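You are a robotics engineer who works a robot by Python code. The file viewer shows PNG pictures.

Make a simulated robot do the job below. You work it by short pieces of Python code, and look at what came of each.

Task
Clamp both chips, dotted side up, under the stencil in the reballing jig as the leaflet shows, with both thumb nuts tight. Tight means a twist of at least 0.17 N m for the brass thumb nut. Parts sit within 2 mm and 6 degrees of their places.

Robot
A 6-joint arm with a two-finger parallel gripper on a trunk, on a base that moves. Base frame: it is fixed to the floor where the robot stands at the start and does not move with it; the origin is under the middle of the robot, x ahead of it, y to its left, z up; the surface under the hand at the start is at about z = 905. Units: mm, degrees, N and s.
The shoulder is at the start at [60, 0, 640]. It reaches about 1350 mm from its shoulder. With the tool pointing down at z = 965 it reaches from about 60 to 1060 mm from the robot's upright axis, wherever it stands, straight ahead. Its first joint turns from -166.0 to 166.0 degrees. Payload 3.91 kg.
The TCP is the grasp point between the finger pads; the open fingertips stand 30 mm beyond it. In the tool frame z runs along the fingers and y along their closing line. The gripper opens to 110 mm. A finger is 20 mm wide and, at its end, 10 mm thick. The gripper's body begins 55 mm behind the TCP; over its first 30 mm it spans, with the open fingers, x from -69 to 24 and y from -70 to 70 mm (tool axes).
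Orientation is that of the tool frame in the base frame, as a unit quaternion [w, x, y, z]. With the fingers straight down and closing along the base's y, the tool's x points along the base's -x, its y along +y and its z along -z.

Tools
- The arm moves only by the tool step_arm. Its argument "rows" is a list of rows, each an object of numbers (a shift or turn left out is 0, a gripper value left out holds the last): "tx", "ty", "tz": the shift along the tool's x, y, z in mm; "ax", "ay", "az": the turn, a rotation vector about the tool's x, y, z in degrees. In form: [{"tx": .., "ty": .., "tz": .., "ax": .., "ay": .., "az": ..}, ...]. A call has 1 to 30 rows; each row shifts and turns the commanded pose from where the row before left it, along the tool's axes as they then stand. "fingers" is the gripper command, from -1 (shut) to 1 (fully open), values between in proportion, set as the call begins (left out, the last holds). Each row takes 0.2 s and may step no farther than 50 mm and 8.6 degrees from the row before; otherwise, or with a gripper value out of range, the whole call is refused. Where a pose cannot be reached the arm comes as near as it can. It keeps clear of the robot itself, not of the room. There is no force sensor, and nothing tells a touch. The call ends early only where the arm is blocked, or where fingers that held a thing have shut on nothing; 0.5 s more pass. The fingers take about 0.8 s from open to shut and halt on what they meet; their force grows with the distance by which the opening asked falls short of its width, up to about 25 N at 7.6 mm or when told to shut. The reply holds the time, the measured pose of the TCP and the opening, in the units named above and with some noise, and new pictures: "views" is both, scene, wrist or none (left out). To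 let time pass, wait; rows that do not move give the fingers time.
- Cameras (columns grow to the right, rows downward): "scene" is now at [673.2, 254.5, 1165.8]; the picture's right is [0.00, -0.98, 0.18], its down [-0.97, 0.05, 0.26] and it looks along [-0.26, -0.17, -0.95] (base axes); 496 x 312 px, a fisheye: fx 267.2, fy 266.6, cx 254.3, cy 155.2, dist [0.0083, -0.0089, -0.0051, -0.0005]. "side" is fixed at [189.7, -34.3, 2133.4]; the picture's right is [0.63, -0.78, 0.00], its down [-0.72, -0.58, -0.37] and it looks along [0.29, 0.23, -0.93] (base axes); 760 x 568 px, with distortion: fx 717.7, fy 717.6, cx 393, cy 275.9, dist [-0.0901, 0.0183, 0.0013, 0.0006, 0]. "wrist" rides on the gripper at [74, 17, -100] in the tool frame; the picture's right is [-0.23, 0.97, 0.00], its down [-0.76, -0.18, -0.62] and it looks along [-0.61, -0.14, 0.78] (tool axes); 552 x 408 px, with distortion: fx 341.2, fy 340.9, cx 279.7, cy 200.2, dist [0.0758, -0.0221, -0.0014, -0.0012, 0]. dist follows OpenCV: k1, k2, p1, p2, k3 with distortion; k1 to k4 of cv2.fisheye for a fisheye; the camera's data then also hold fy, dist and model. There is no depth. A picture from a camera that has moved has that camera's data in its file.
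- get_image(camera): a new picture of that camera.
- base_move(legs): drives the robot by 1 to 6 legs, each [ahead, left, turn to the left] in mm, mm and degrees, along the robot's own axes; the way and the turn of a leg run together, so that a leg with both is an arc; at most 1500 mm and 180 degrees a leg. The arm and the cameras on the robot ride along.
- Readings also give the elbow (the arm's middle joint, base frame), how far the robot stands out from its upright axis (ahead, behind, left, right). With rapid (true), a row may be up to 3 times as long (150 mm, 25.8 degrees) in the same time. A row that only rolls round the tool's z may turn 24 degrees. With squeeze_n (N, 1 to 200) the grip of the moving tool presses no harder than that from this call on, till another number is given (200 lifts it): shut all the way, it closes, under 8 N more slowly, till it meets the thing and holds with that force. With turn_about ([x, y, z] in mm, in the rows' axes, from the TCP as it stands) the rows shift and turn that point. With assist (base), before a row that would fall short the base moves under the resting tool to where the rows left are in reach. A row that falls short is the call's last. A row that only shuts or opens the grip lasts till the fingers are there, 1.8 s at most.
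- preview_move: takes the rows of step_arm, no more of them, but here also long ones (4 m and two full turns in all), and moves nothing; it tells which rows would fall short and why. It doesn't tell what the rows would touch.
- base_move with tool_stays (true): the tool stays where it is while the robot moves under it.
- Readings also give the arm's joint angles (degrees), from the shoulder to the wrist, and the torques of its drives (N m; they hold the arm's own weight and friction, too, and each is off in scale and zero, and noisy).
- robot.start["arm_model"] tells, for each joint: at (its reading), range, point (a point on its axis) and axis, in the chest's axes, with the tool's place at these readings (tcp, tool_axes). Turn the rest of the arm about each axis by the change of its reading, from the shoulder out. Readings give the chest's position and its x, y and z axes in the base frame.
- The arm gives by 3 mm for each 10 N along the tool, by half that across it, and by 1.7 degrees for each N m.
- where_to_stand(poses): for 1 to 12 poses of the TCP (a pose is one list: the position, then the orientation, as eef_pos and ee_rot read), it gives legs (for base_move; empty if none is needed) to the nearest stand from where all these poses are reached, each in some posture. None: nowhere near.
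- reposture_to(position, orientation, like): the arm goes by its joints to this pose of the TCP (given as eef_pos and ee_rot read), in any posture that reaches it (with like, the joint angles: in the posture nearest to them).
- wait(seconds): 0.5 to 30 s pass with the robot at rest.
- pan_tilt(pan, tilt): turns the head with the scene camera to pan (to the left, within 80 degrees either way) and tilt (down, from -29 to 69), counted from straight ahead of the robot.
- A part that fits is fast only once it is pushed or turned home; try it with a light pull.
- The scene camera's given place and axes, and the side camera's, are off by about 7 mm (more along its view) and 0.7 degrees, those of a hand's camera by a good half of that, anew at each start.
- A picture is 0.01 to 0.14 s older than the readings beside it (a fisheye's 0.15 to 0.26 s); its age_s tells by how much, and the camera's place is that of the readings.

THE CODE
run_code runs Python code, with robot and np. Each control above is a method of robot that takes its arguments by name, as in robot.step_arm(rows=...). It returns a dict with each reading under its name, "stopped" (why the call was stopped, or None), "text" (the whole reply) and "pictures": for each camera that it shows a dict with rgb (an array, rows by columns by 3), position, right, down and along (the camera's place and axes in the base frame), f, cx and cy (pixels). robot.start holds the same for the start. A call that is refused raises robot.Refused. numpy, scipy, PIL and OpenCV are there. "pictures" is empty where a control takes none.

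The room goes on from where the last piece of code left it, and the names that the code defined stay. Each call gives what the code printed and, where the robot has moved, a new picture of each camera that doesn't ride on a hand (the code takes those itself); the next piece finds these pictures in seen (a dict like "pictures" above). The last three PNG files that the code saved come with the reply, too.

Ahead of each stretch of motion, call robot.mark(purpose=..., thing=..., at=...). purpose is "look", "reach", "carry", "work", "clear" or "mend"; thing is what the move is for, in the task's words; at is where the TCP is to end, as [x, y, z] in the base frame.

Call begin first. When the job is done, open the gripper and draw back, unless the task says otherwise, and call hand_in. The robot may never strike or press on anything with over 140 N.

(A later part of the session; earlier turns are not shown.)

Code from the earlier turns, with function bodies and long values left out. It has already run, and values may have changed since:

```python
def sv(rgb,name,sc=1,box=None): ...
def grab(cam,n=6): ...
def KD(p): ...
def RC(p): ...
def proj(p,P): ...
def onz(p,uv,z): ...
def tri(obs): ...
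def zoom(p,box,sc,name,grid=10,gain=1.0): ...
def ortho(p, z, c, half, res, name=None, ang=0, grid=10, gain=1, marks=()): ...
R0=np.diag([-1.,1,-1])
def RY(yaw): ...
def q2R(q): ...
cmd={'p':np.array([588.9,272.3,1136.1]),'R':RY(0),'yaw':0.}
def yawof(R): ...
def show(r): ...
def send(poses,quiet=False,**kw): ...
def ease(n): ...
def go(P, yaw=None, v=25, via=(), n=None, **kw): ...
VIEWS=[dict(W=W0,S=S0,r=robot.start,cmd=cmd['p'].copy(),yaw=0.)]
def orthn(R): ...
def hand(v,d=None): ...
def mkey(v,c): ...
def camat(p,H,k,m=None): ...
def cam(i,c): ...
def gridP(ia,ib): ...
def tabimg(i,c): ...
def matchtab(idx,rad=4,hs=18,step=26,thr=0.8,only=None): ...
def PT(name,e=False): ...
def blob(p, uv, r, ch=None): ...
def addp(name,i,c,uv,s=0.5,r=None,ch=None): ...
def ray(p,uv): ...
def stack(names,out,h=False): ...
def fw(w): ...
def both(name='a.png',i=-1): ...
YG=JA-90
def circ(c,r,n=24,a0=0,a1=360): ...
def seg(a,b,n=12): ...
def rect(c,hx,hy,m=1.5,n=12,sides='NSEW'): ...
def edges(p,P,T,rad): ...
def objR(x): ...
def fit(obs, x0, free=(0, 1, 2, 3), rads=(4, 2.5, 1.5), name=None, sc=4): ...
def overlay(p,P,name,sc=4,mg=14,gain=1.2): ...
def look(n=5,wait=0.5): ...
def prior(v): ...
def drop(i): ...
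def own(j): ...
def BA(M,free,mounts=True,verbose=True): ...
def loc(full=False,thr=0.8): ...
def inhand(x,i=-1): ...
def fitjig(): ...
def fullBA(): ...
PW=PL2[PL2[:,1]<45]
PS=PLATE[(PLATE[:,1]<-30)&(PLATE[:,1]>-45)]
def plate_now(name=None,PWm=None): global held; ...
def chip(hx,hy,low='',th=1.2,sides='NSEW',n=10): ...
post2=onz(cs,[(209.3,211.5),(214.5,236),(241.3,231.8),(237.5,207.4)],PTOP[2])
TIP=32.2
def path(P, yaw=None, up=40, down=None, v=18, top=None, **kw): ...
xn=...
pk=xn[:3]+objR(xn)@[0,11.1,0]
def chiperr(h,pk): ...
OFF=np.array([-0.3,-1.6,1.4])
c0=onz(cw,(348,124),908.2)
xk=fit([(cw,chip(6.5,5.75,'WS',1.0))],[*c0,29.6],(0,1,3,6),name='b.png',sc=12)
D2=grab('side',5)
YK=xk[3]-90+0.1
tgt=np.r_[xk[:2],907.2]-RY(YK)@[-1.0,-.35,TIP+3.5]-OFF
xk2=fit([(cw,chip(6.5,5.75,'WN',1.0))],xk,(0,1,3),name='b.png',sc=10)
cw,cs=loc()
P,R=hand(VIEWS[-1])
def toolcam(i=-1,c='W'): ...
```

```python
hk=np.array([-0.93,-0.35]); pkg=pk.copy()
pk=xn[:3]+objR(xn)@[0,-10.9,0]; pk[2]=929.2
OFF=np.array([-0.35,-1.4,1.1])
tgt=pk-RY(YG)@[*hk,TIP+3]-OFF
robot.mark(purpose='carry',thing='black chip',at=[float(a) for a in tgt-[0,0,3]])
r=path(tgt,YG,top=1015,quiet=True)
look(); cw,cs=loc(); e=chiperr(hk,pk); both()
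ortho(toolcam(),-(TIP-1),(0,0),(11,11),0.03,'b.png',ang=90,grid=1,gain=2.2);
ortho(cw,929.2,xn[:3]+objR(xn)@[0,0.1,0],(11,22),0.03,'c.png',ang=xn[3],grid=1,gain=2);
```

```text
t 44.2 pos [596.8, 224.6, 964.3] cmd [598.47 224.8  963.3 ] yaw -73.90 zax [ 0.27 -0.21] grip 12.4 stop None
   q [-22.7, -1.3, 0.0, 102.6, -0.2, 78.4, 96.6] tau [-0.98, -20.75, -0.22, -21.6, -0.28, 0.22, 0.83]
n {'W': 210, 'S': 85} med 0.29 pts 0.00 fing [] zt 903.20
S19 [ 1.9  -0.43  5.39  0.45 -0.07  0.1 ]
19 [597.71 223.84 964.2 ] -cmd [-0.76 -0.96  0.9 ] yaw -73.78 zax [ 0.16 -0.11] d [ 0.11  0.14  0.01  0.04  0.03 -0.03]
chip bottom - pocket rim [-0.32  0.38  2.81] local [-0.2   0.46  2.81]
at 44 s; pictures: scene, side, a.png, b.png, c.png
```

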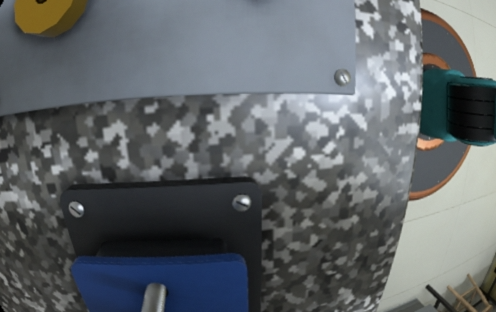

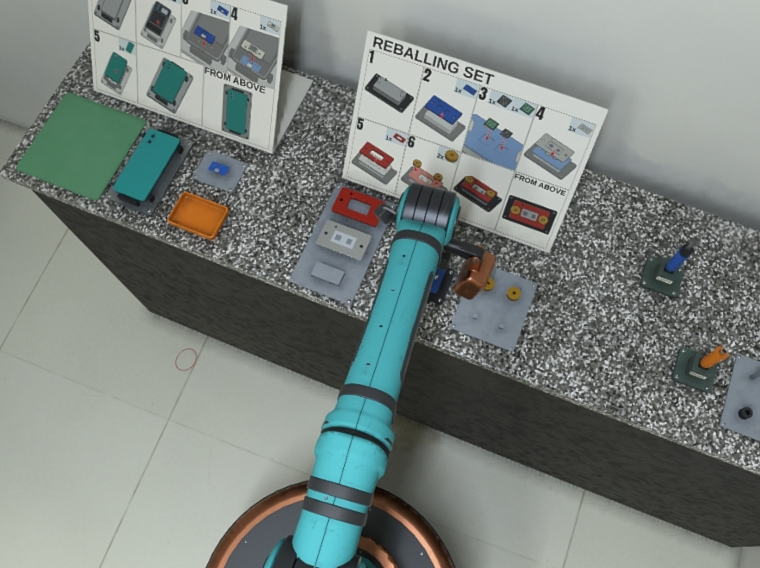

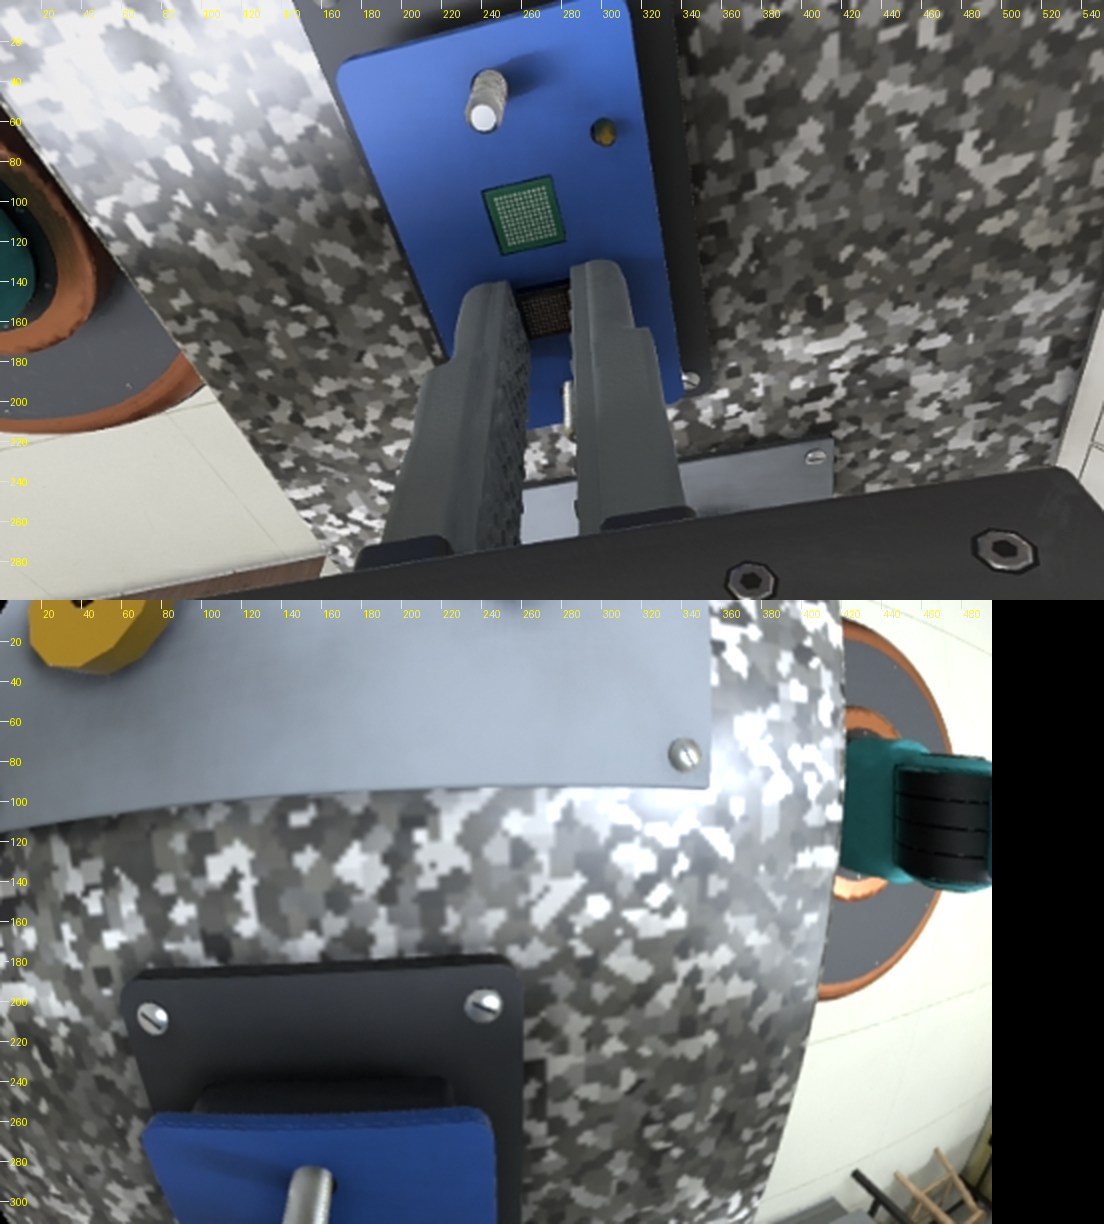

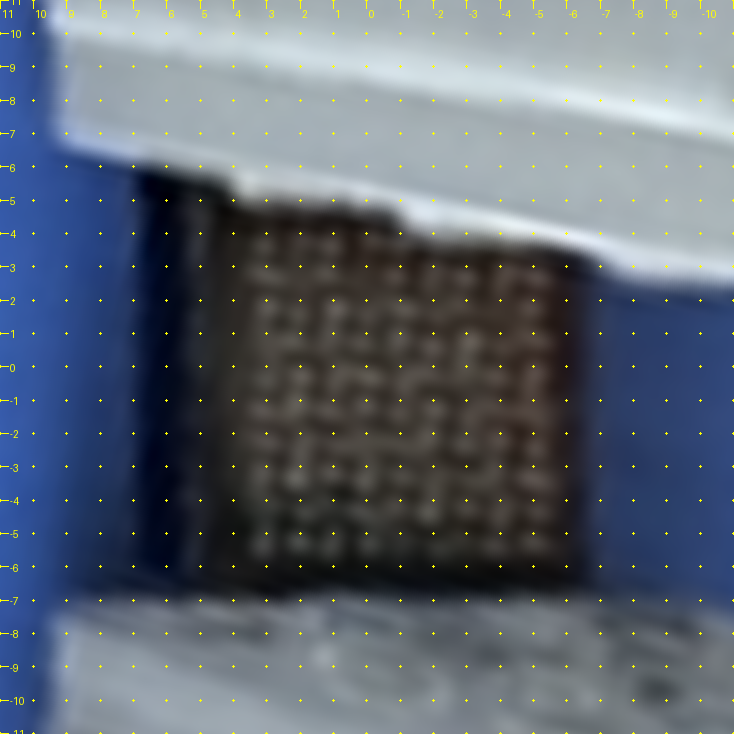

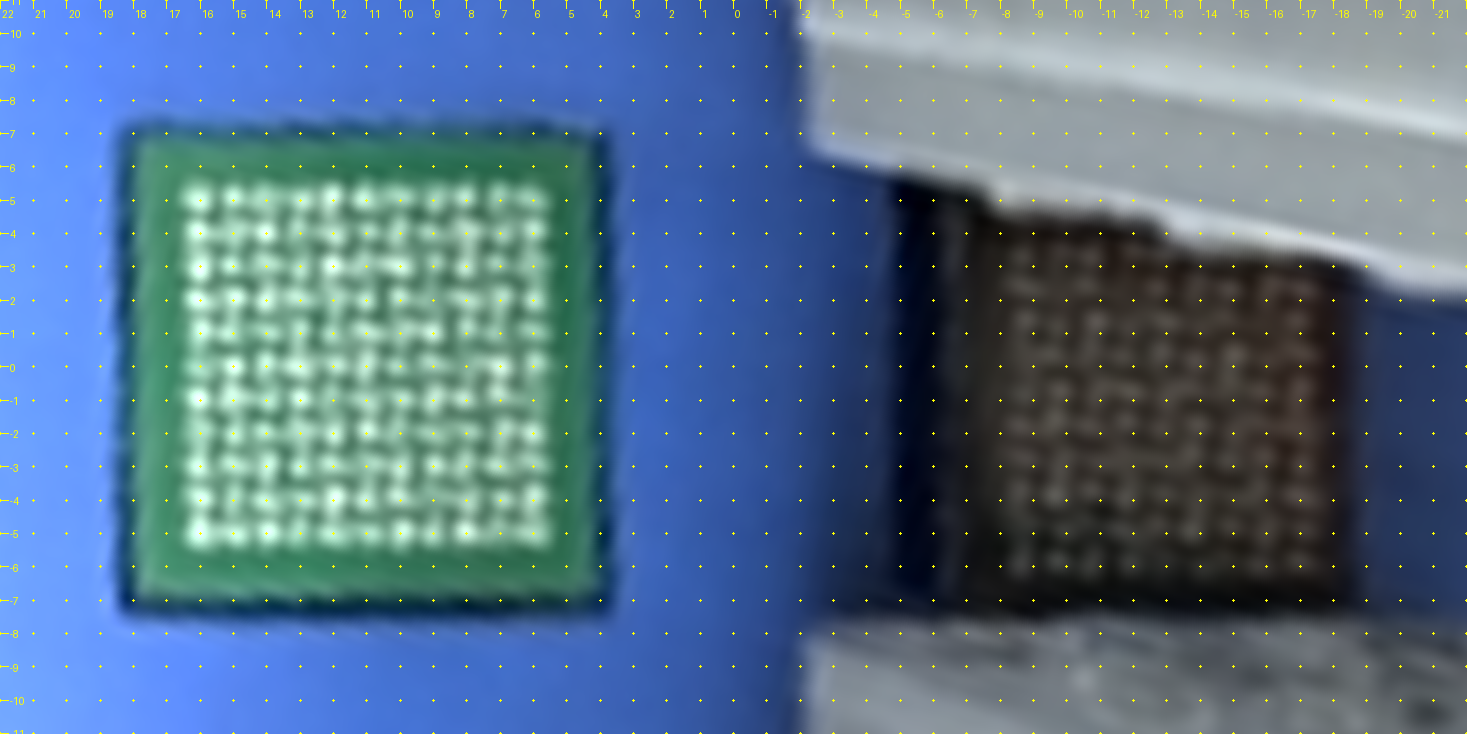

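```python
r=go(cmd['p']+[0.08,-0.1,-2.8],n=2,quiet=True)
look(); cw,cs=loc(); e=chiperr(hk,pk)
ortho(cw,929.2,xn[:3]+objR(xn)@[0,0.1,0],(11,22),0.03,'c.png',ang=xn[3],grid=1,gain=2);
```

```text
t 45.3 pos [597.3, 224.2, 961.2] cmd [598.55 224.7  960.5 ] yaw -73.90 zax [ 0.27 -0.21] grip 12.4 stop None
   q [-22.7, -1.2, 0.0, 102.9, -0.2, 78.1, 96.6] tau [-0.31, -20.12, -0.09, -21.26, -0.25, 0.19, 0.85]
n {'W': 208, 'S': 83} med 0.30 pts 0.00 fing [] zt 903.20
S20 [ 1.89 -0.43  5.4   0.45 -0.07  0.1 ]
20 [597.97 223.67 961.39] -cmd [-0.58 -1.03  0.89] yaw -73.78 zax [ 0.16 -0.11] d [-0.06  0.08  0.5   0.    0.03 -0.02]
chip bottom - pocket rim [-0.06  0.2  -0.01] local [-0.    0.21 -0.01]
at 45 s; pictures: scene, side, c.png
```

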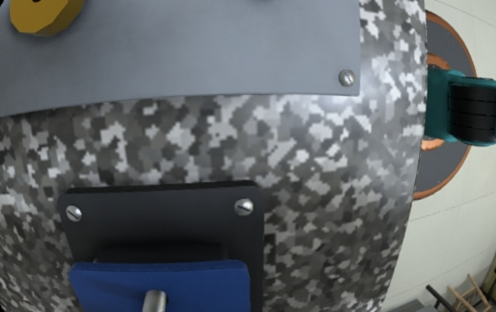

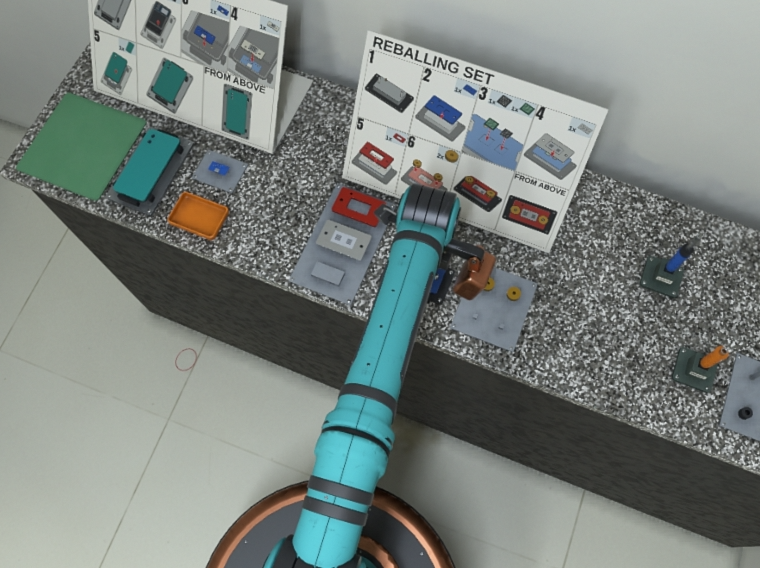

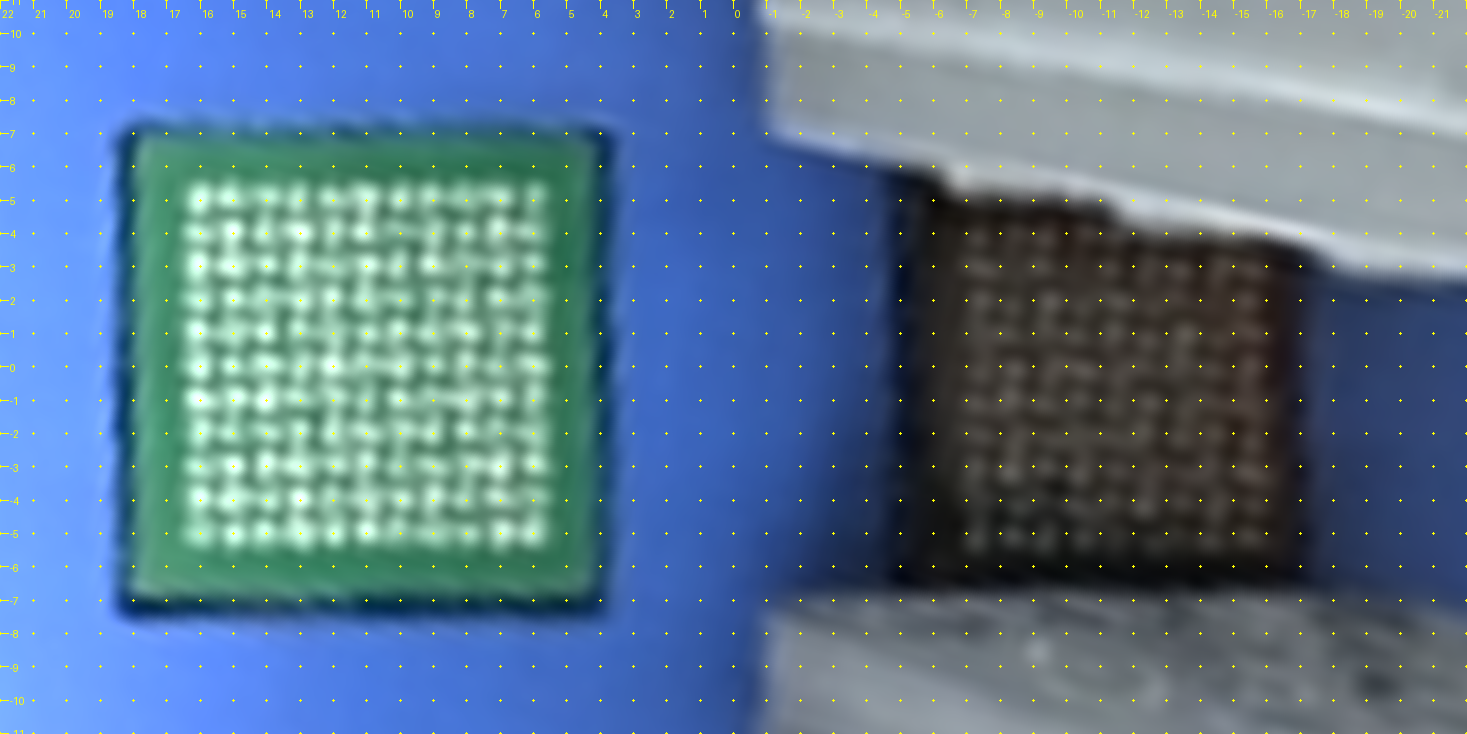

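```python
robot.mark(purpose='clear',thing='black chip',at=[float(a) for a in cmd['p']])
r=send([(cmd['p'],cmd['R'])],fingers=fw(20),quiet=True)
look(); cw,cs=loc()
ortho(cw,929.2,xn[:3]+objR(xn)@[0,0.1,0],(11,22),0.03,'c.png',ang=xn[3],grid=1,gain=2);
for k in('sL','sR','sP'): print(PT(k))
```

```text
t 46.4 pos [597.5, 224.1, 961.2] cmd [598.55 224.7  960.5 ] yaw -73.90 zax [ 0.11 -0.23] grip 20.2 stop None
   q [-22.7, -1.2, 0.0, 102.8, -0.2, 78.2, 96.6] tau [-0.74, -19.82, -0.48, -20.79, -0.15, 0.2, 0.85]
n {'W': 183, 'S': 80} med 0.29 pts 0.00 fing [] zt 903.20
S21 [ 1.88 -0.43  5.41  0.45 -0.07  0.1 ]
21 [598.19 223.63 961.36] -cmd [-0.35 -1.07  0.86] yaw -73.78 zax [ 0.09 -0.16] d [-0.03  0.11  0.51 -0.01  0.   -0.02]
[554.08 417.35 916.71]
[574.23 348.22 916.64]
[575.67 411.13 916.69]
at 46 s; pictures: scene, side, c.png
```

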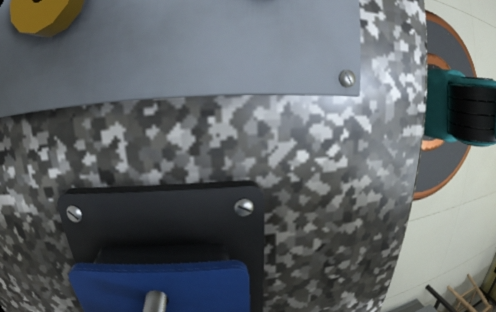

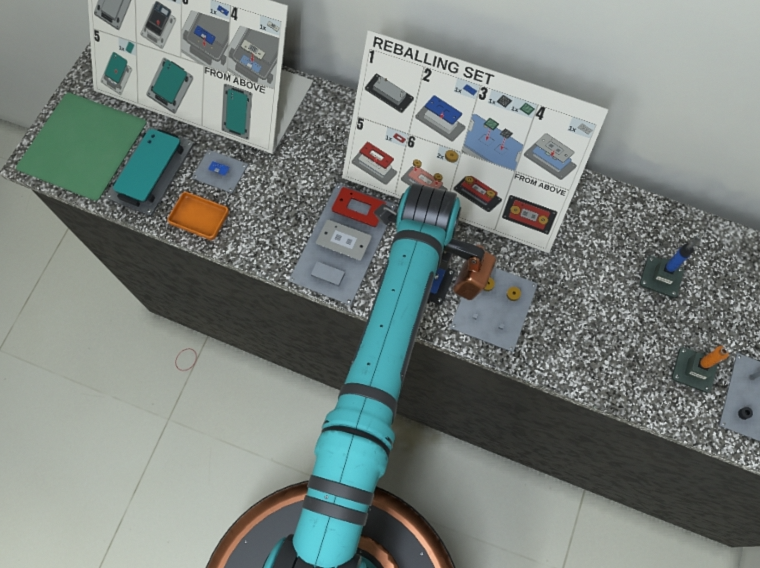

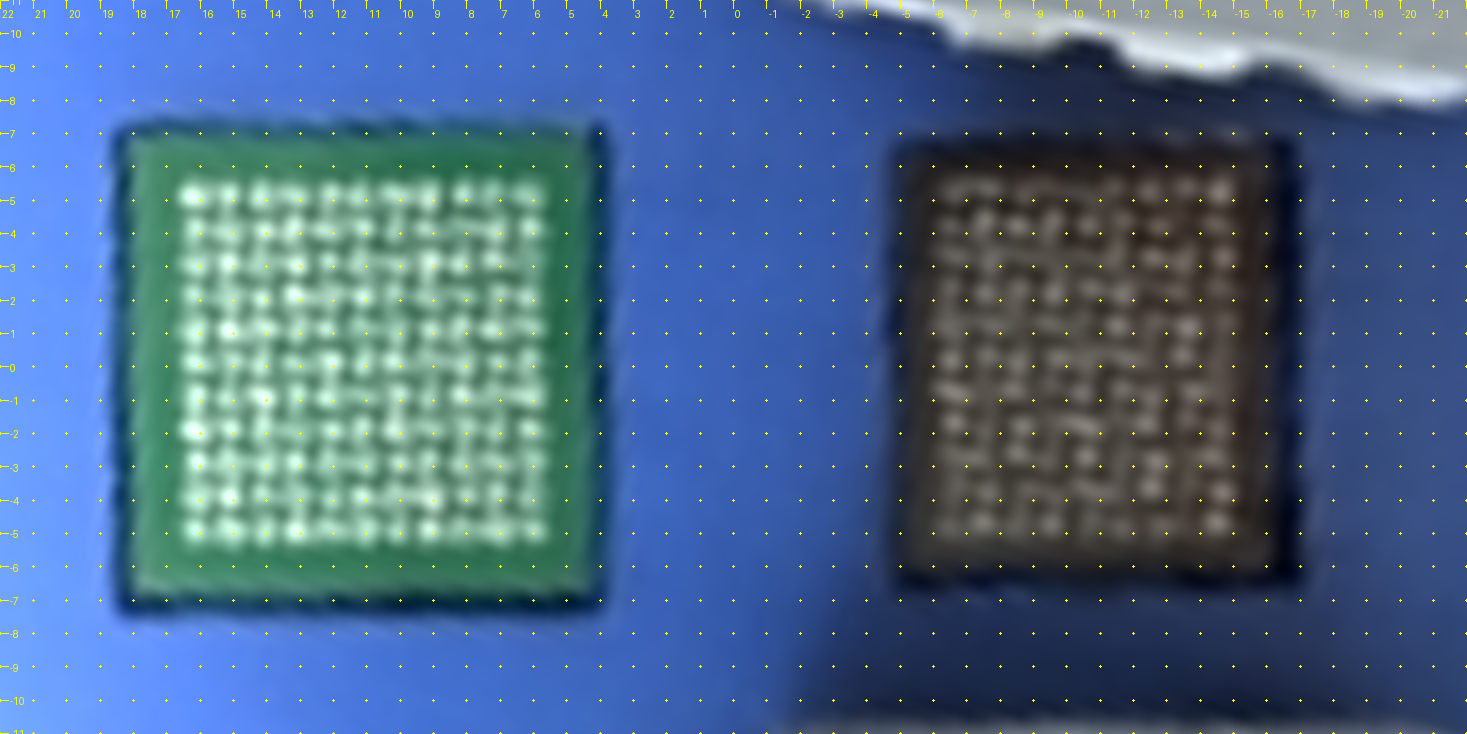

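```python
robot.mark(purpose='clear',thing='black chip',at=[float(a) for a in cmd['p']+[0,0,26]])
r=go(cmd['p']+[0,0,26],v=13,quiet=True)
Wc=grab('wrist',3); zoom(Wc,(215,55,325,165),7,'b.png',10,gain=1.4)
sc_=(PT('sL')+PT('sR'))/2
OFF=np.array([0.1,-1.2,1.1])
tgt=sc_-RY(YG)@[-1.1,-.35,TIP+9]-OFF
robot.mark(purpose='reach',thing='stencil',at=[float(a) for a in tgt-[0,0,11]])
r=go(tgt,YG,v=20,via=[cmd['p']+[0,0,12],np.r_[tgt[:2],1000],np.r_[tgt[:2],990]],fingers=fw(62),quiet=True)
look(); cw,cs=loc(); both()
xs=fit([(cw,PW),(cs,PS)],[*sc_,16.25],range(4),name='c.png'); print(inhand(xs)[0])
```

```text
t 51.0 pos [562.9, 385.1, 956.6] cmd [564.09 385.14 956.78] yaw -73.74 zax [-0.05 -0.25] grip 62.6 stop None
   q [-37.5, 3.7, 0.0, 97.8, -0.2, 78.5, 111.4] tau [-0.72, -25.54, -0.19, -20.99, -0.27, 0.27, 0.8]
n {'W': 30, 'S': 34} med 0.30 pts 0.00 fing [] zt 903.20
S22 [ 2.01 -0.59  5.23  0.37 -0.08  0.1 ]
22 [563.68 384.45 957.3 ] -cmd [-0.41 -0.69  0.52] yaw -73.84 zax [-0.   -0.29] d [ 0.41  0.01  0.01 -0.06  0.02 -0.1 ]
fit [564.3  382.88 916.69  16.08   0.     0.     0.  ] med px 0.13 n 128
[-1.49  0.22 40.62]
at 51 s; pictures: scene, side, b.png, a.png, c.png
```

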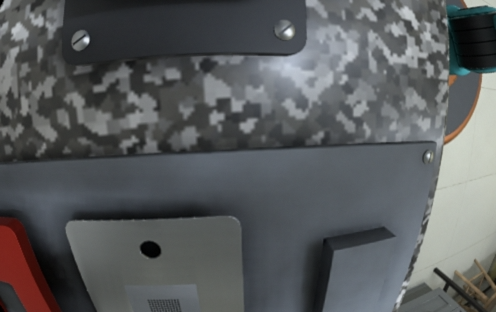

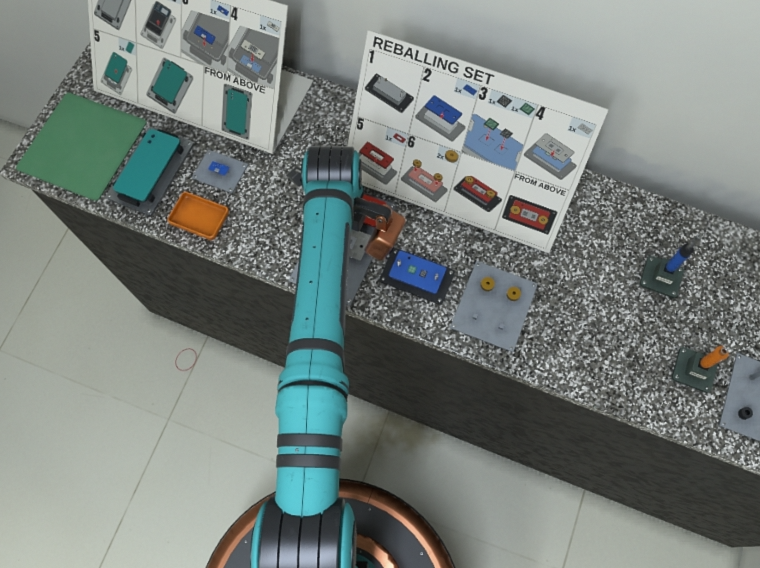

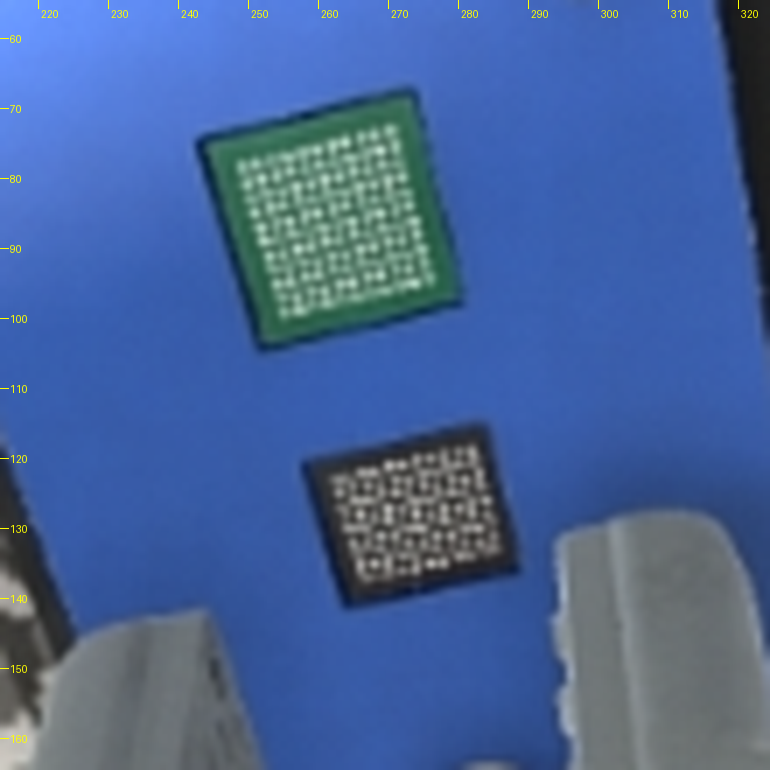

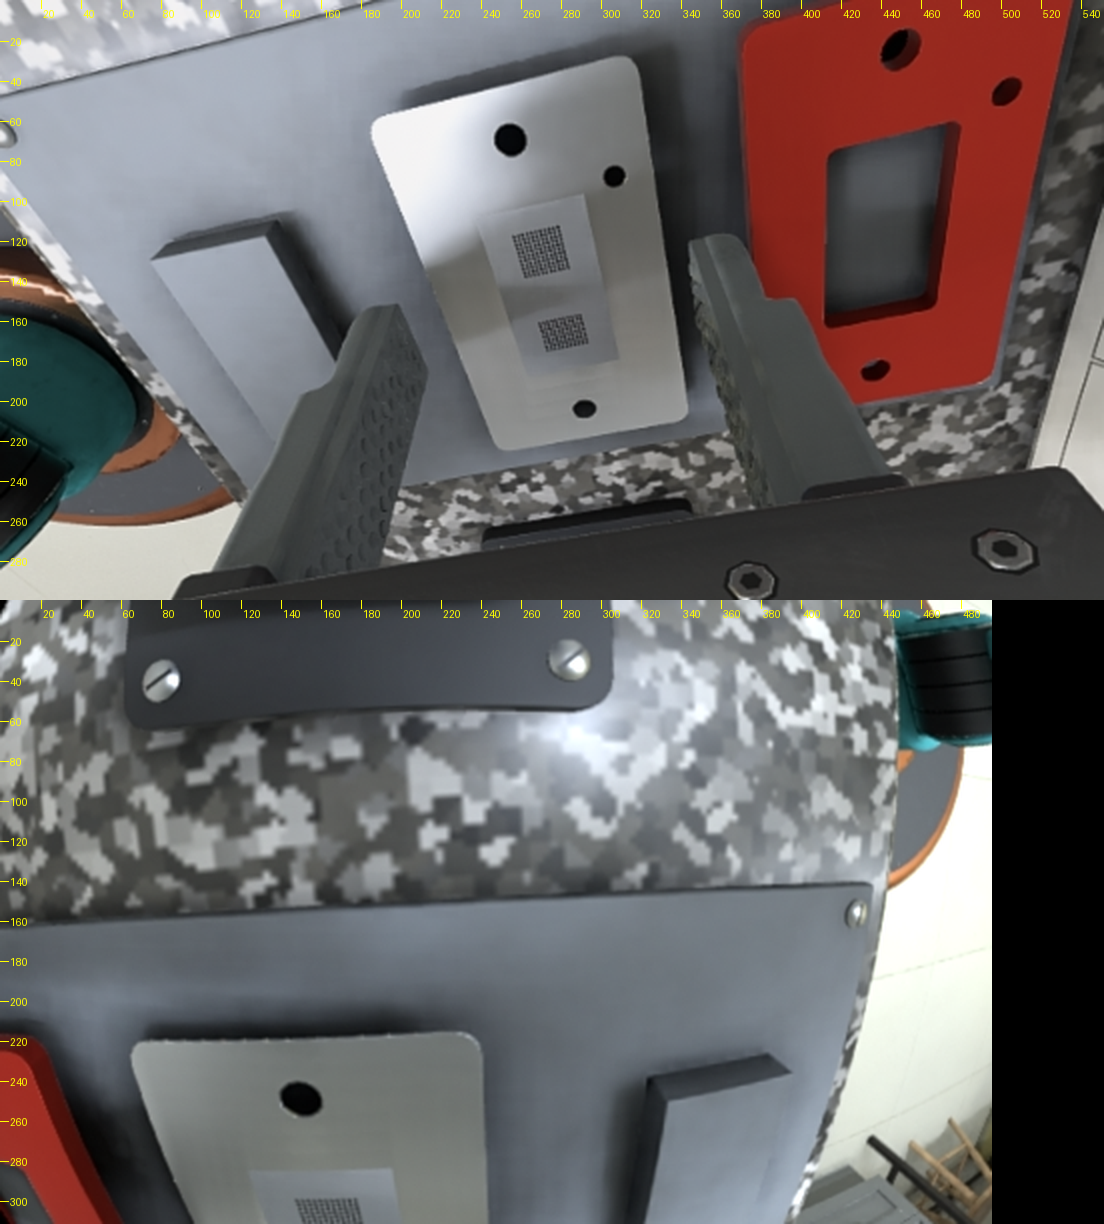

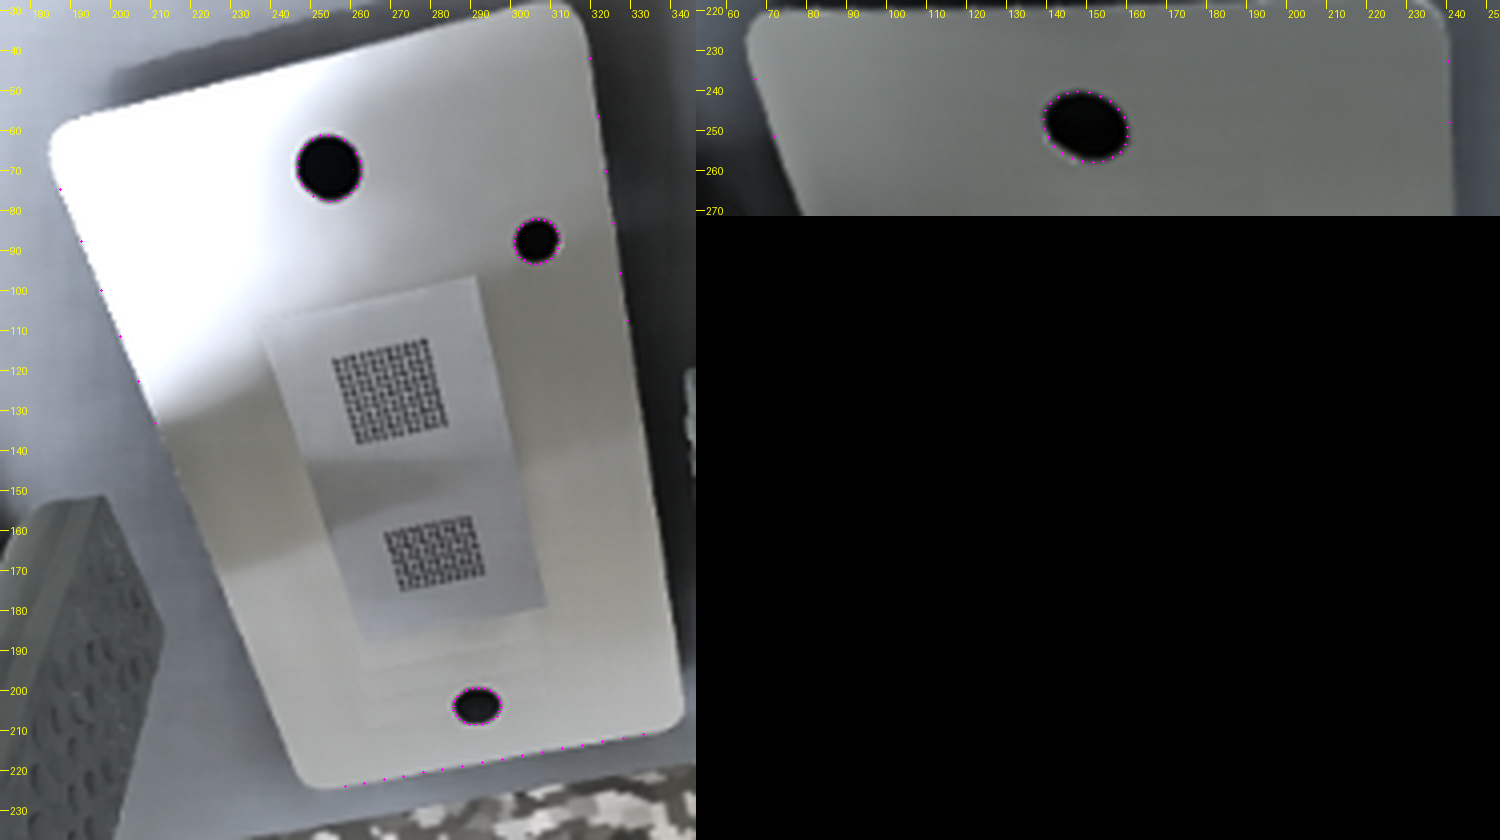

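```python
r=go(cmd['p']+cmd['R']@[-0.2,0.4,11.0],n=3,quiet=True)
r=send([(cmd['p'],cmd['R'])],fingers=-1,squeeze_n=6,quiet=True)
look(); cw,cs=loc()
xs2=fit([(cw,PW),(cs,PS)],xs,range(6),name='c.png'); held=inhand(xs2); print(held[0])
```

```text
t 53.4 pos [565.3, 383.6, 946.8] cmd [564.53 385.06 945.78] yaw -73.74 zax [-0.21 -0.28] grip 53.4 stop None
   q [-37.4, 4.0, 0.0, 98.7, -0.2, 77.5, 111.3] tau [-0.56, -25.08, -0.57, -21.0, -0.26, 0.22, 0.83]
n {'W': 14, 'S': 39} med 0.29 pts 0.00 fing [] zt 903.20
S23 [ 2.12 -0.49  5.22  0.4  -0.13  0.11]
23 [564.9  383.76 946.1 ] -cmd [ 0.38 -1.31  0.32] yaw -73.82 zax [-0.21 -0.2 ] d [-0.02  0.16 -0.32  0.03  0.03 -0.09]
fit [564.85 382.55 916.79  15.99   0.05  -0.04   0.  ] med px 0.11 n 128
[-1.07 -0.26 29.32]
at 53 s; pictures: scene, side, c.png
```

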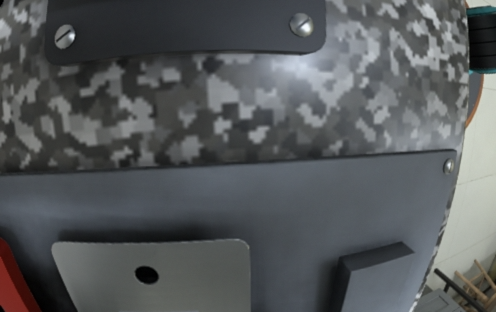

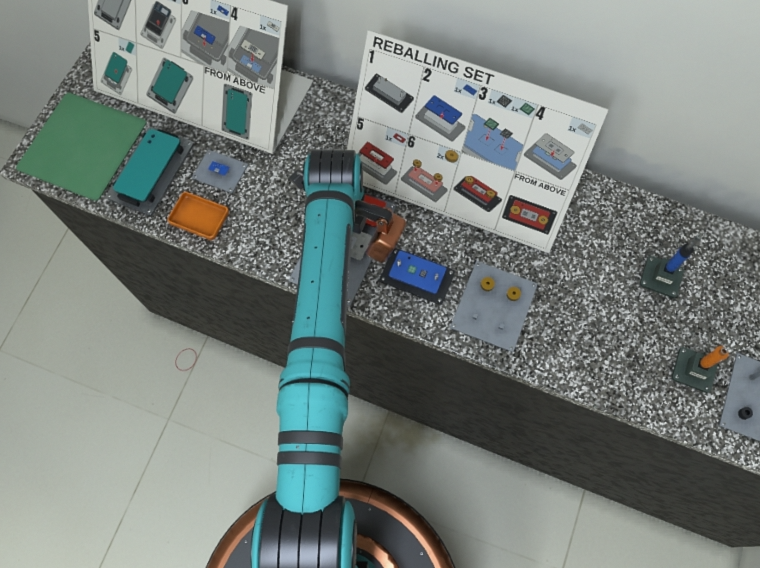

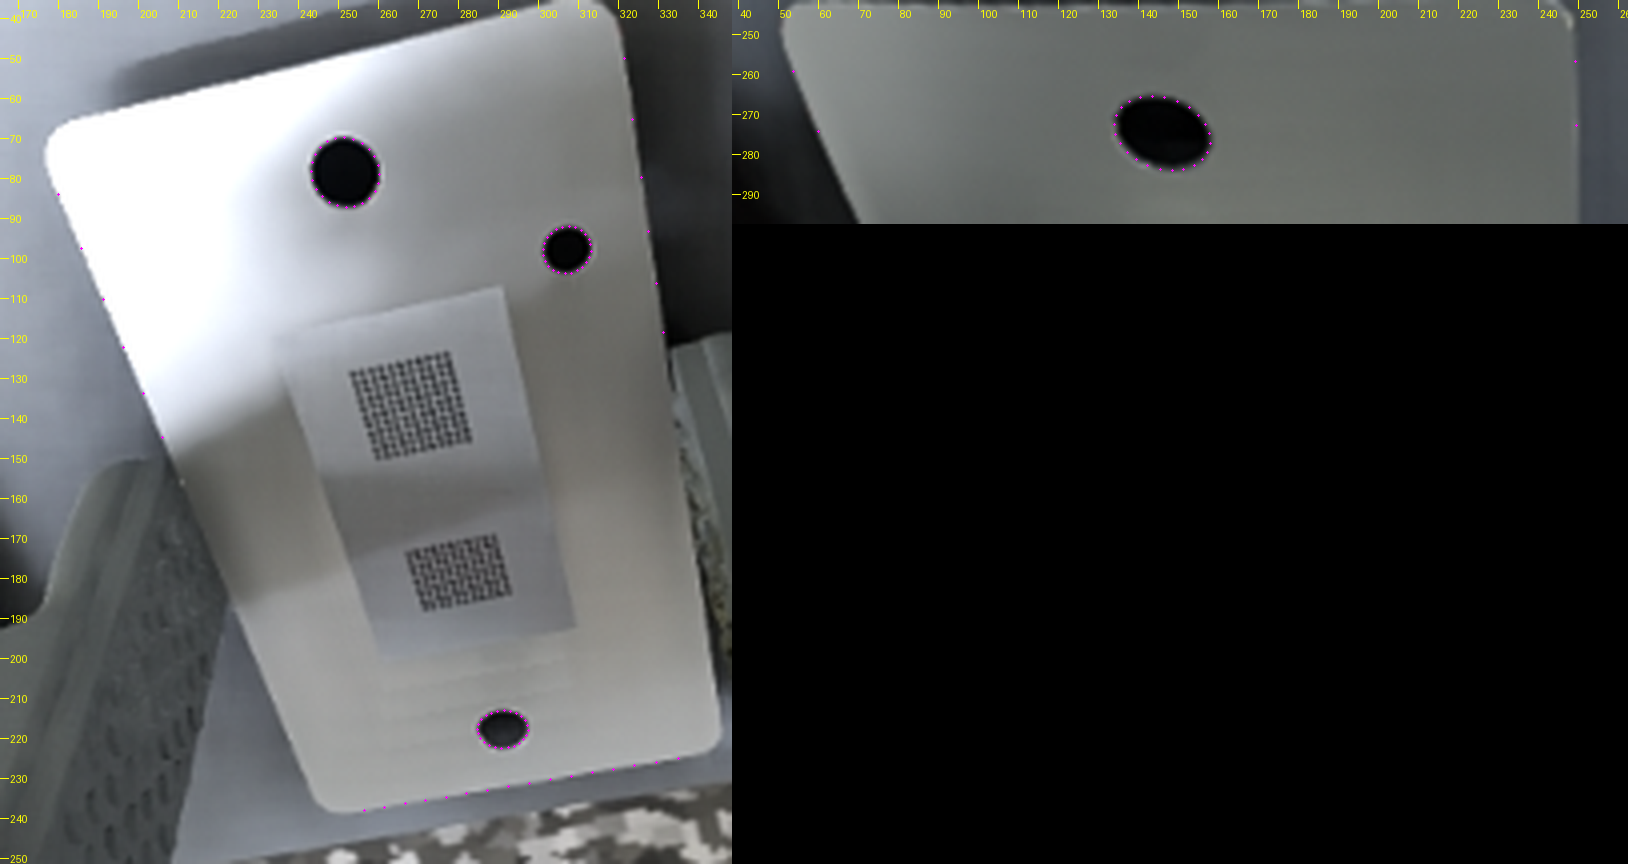

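```python
ST=fit([(cam(i,'W'),circ((0,36,0),2.05)) for i in(7,12,19)]+[(cam(i,'S'),circ((0,-36,0),2.05)) for i in(7,12,14)],[595.1,233.0,946.2,16.3],(0,1,2,3,6),rads=(2,1.5))
xj=ST.copy(); xj[2]=925.2
OFF=np.array([-0.45,-1.3,1.0])
tgt=ST[:3]+[0,0,4]-RY(YG)@held[0]-OFF
robot.mark(purpose='carry',thing='stencil',at=[float(a) for a in tgt-[0,0,18]])
r=path(tgt,YG+0.15,v=15,top=1003,quiet=True)
look(); cw,cs=loc(); xp=plate_now('b.png'); both()
```

```text
fit [595.2  233.08 946.22  16.36   0.     0.    -0.  ] med px 0.12 n 85
t 57.2 pos [595.0, 233.2, 979.6] cmd [595.6  235.48 978.54] yaw -73.74 zax [-0.14 -0.18] grip 53.4 stop None
   q [-23.7, -1.1, 0.0, 100.8, -0.2, 80.4, 97.6] tau [-0.84, -20.78, -0.26, -21.49, -0.26, 0.21, 0.84]
n {'W': 175, 'S': 115} med 0.19 pts 0.00 fing [] zt 903.20
S24 [ 1.92 -0.43  5.36  0.47 -0.08  0.11]
24 [595.56 233.91 980.35] -cmd [-0.03 -1.57  1.81] yaw -73.78 zax [-0.15 -0.23] d [-0.21  0.57  0.39 -0.04  0.   -0.07]
fit [595.56 232.58 950.78  16.05   0.36  -0.12   0.  ] med px 0.19 n 118
inhand [-1.18 -0.26 29.58] rel jig [ 0.36 -0.5  25.58 -0.31]
at 57 s; pictures: scene, side, b.png, a.png
```

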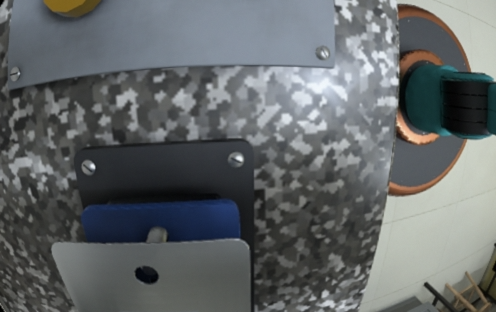

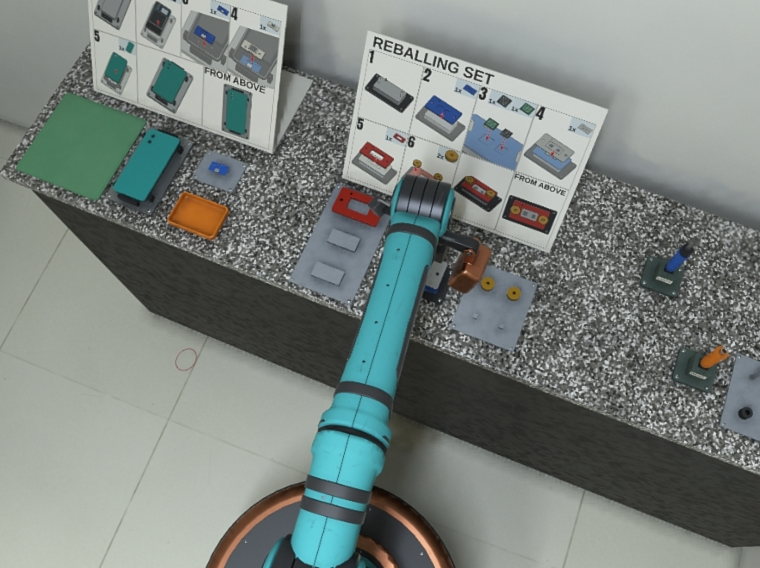

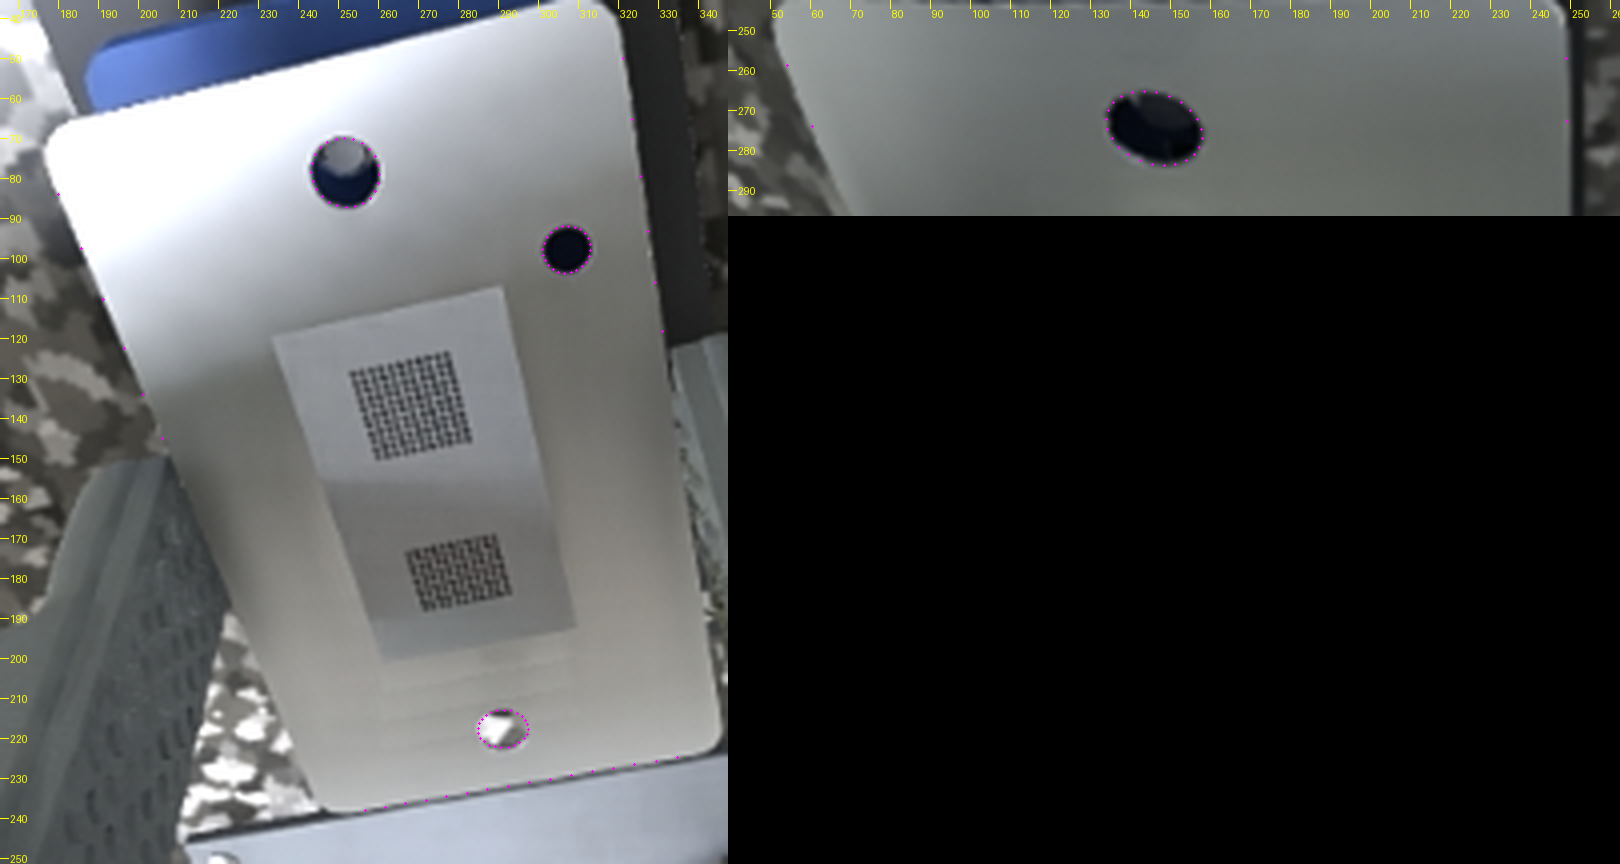

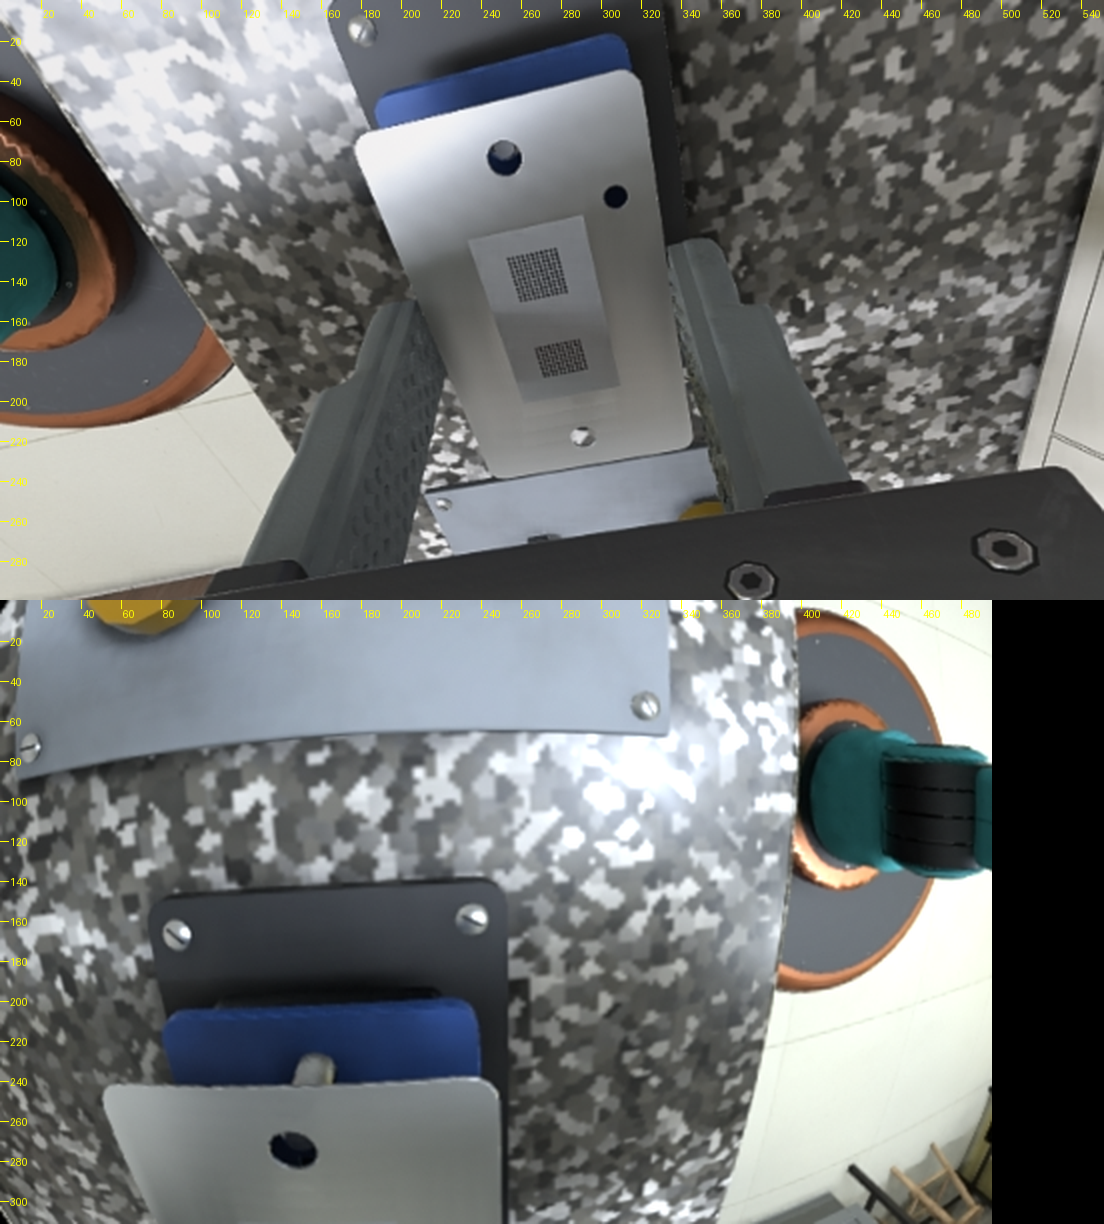

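```python
r=go(cmd['p']+[-0.15,0.25,-6.0],cmd['yaw']+0.25,n=4,via=[cmd['p']+[-0.15,0.25,-1]],quiet=True)
look(); cw,cs=loc(); xp=plate_now('b.png')
```

```text
t 58.8 pos [596.4, 234.6, 973.6] cmd [595.45 235.73 972.54] yaw -73.42 zax [-0.21 -0.28] grip 53.4 stop None
   q [-23.7, -1.0, 0.0, 101.3, -0.2, 79.9, 97.2] tau [0.14, -20.98, -0.08, -21.8, -0.46, 0.07, 0.75]
n {'W': 164, 'S': 114} med 0.16 pts 0.00 fing [] zt 903.20
S25 [ 1.9  -0.43  5.36  0.47 -0.08  0.1 ]
25 [595.62 234.36 974.05] -cmd [ 0.17 -1.37  1.51] yaw -73.33 zax [-0.26 -0.28] d [-0.51 -0.25 -0.21 -0.02  0.01 -0.02]
fit [595.34 233.33 945.08  16.06   0.11  -0.25   0.  ] med px 0.24 n 113
inhand [-0.81 -0.39 28.97] rel jig [ 0.15  0.26 19.88 -0.31]
at 59 s; pictures: scene, side, b.png
```

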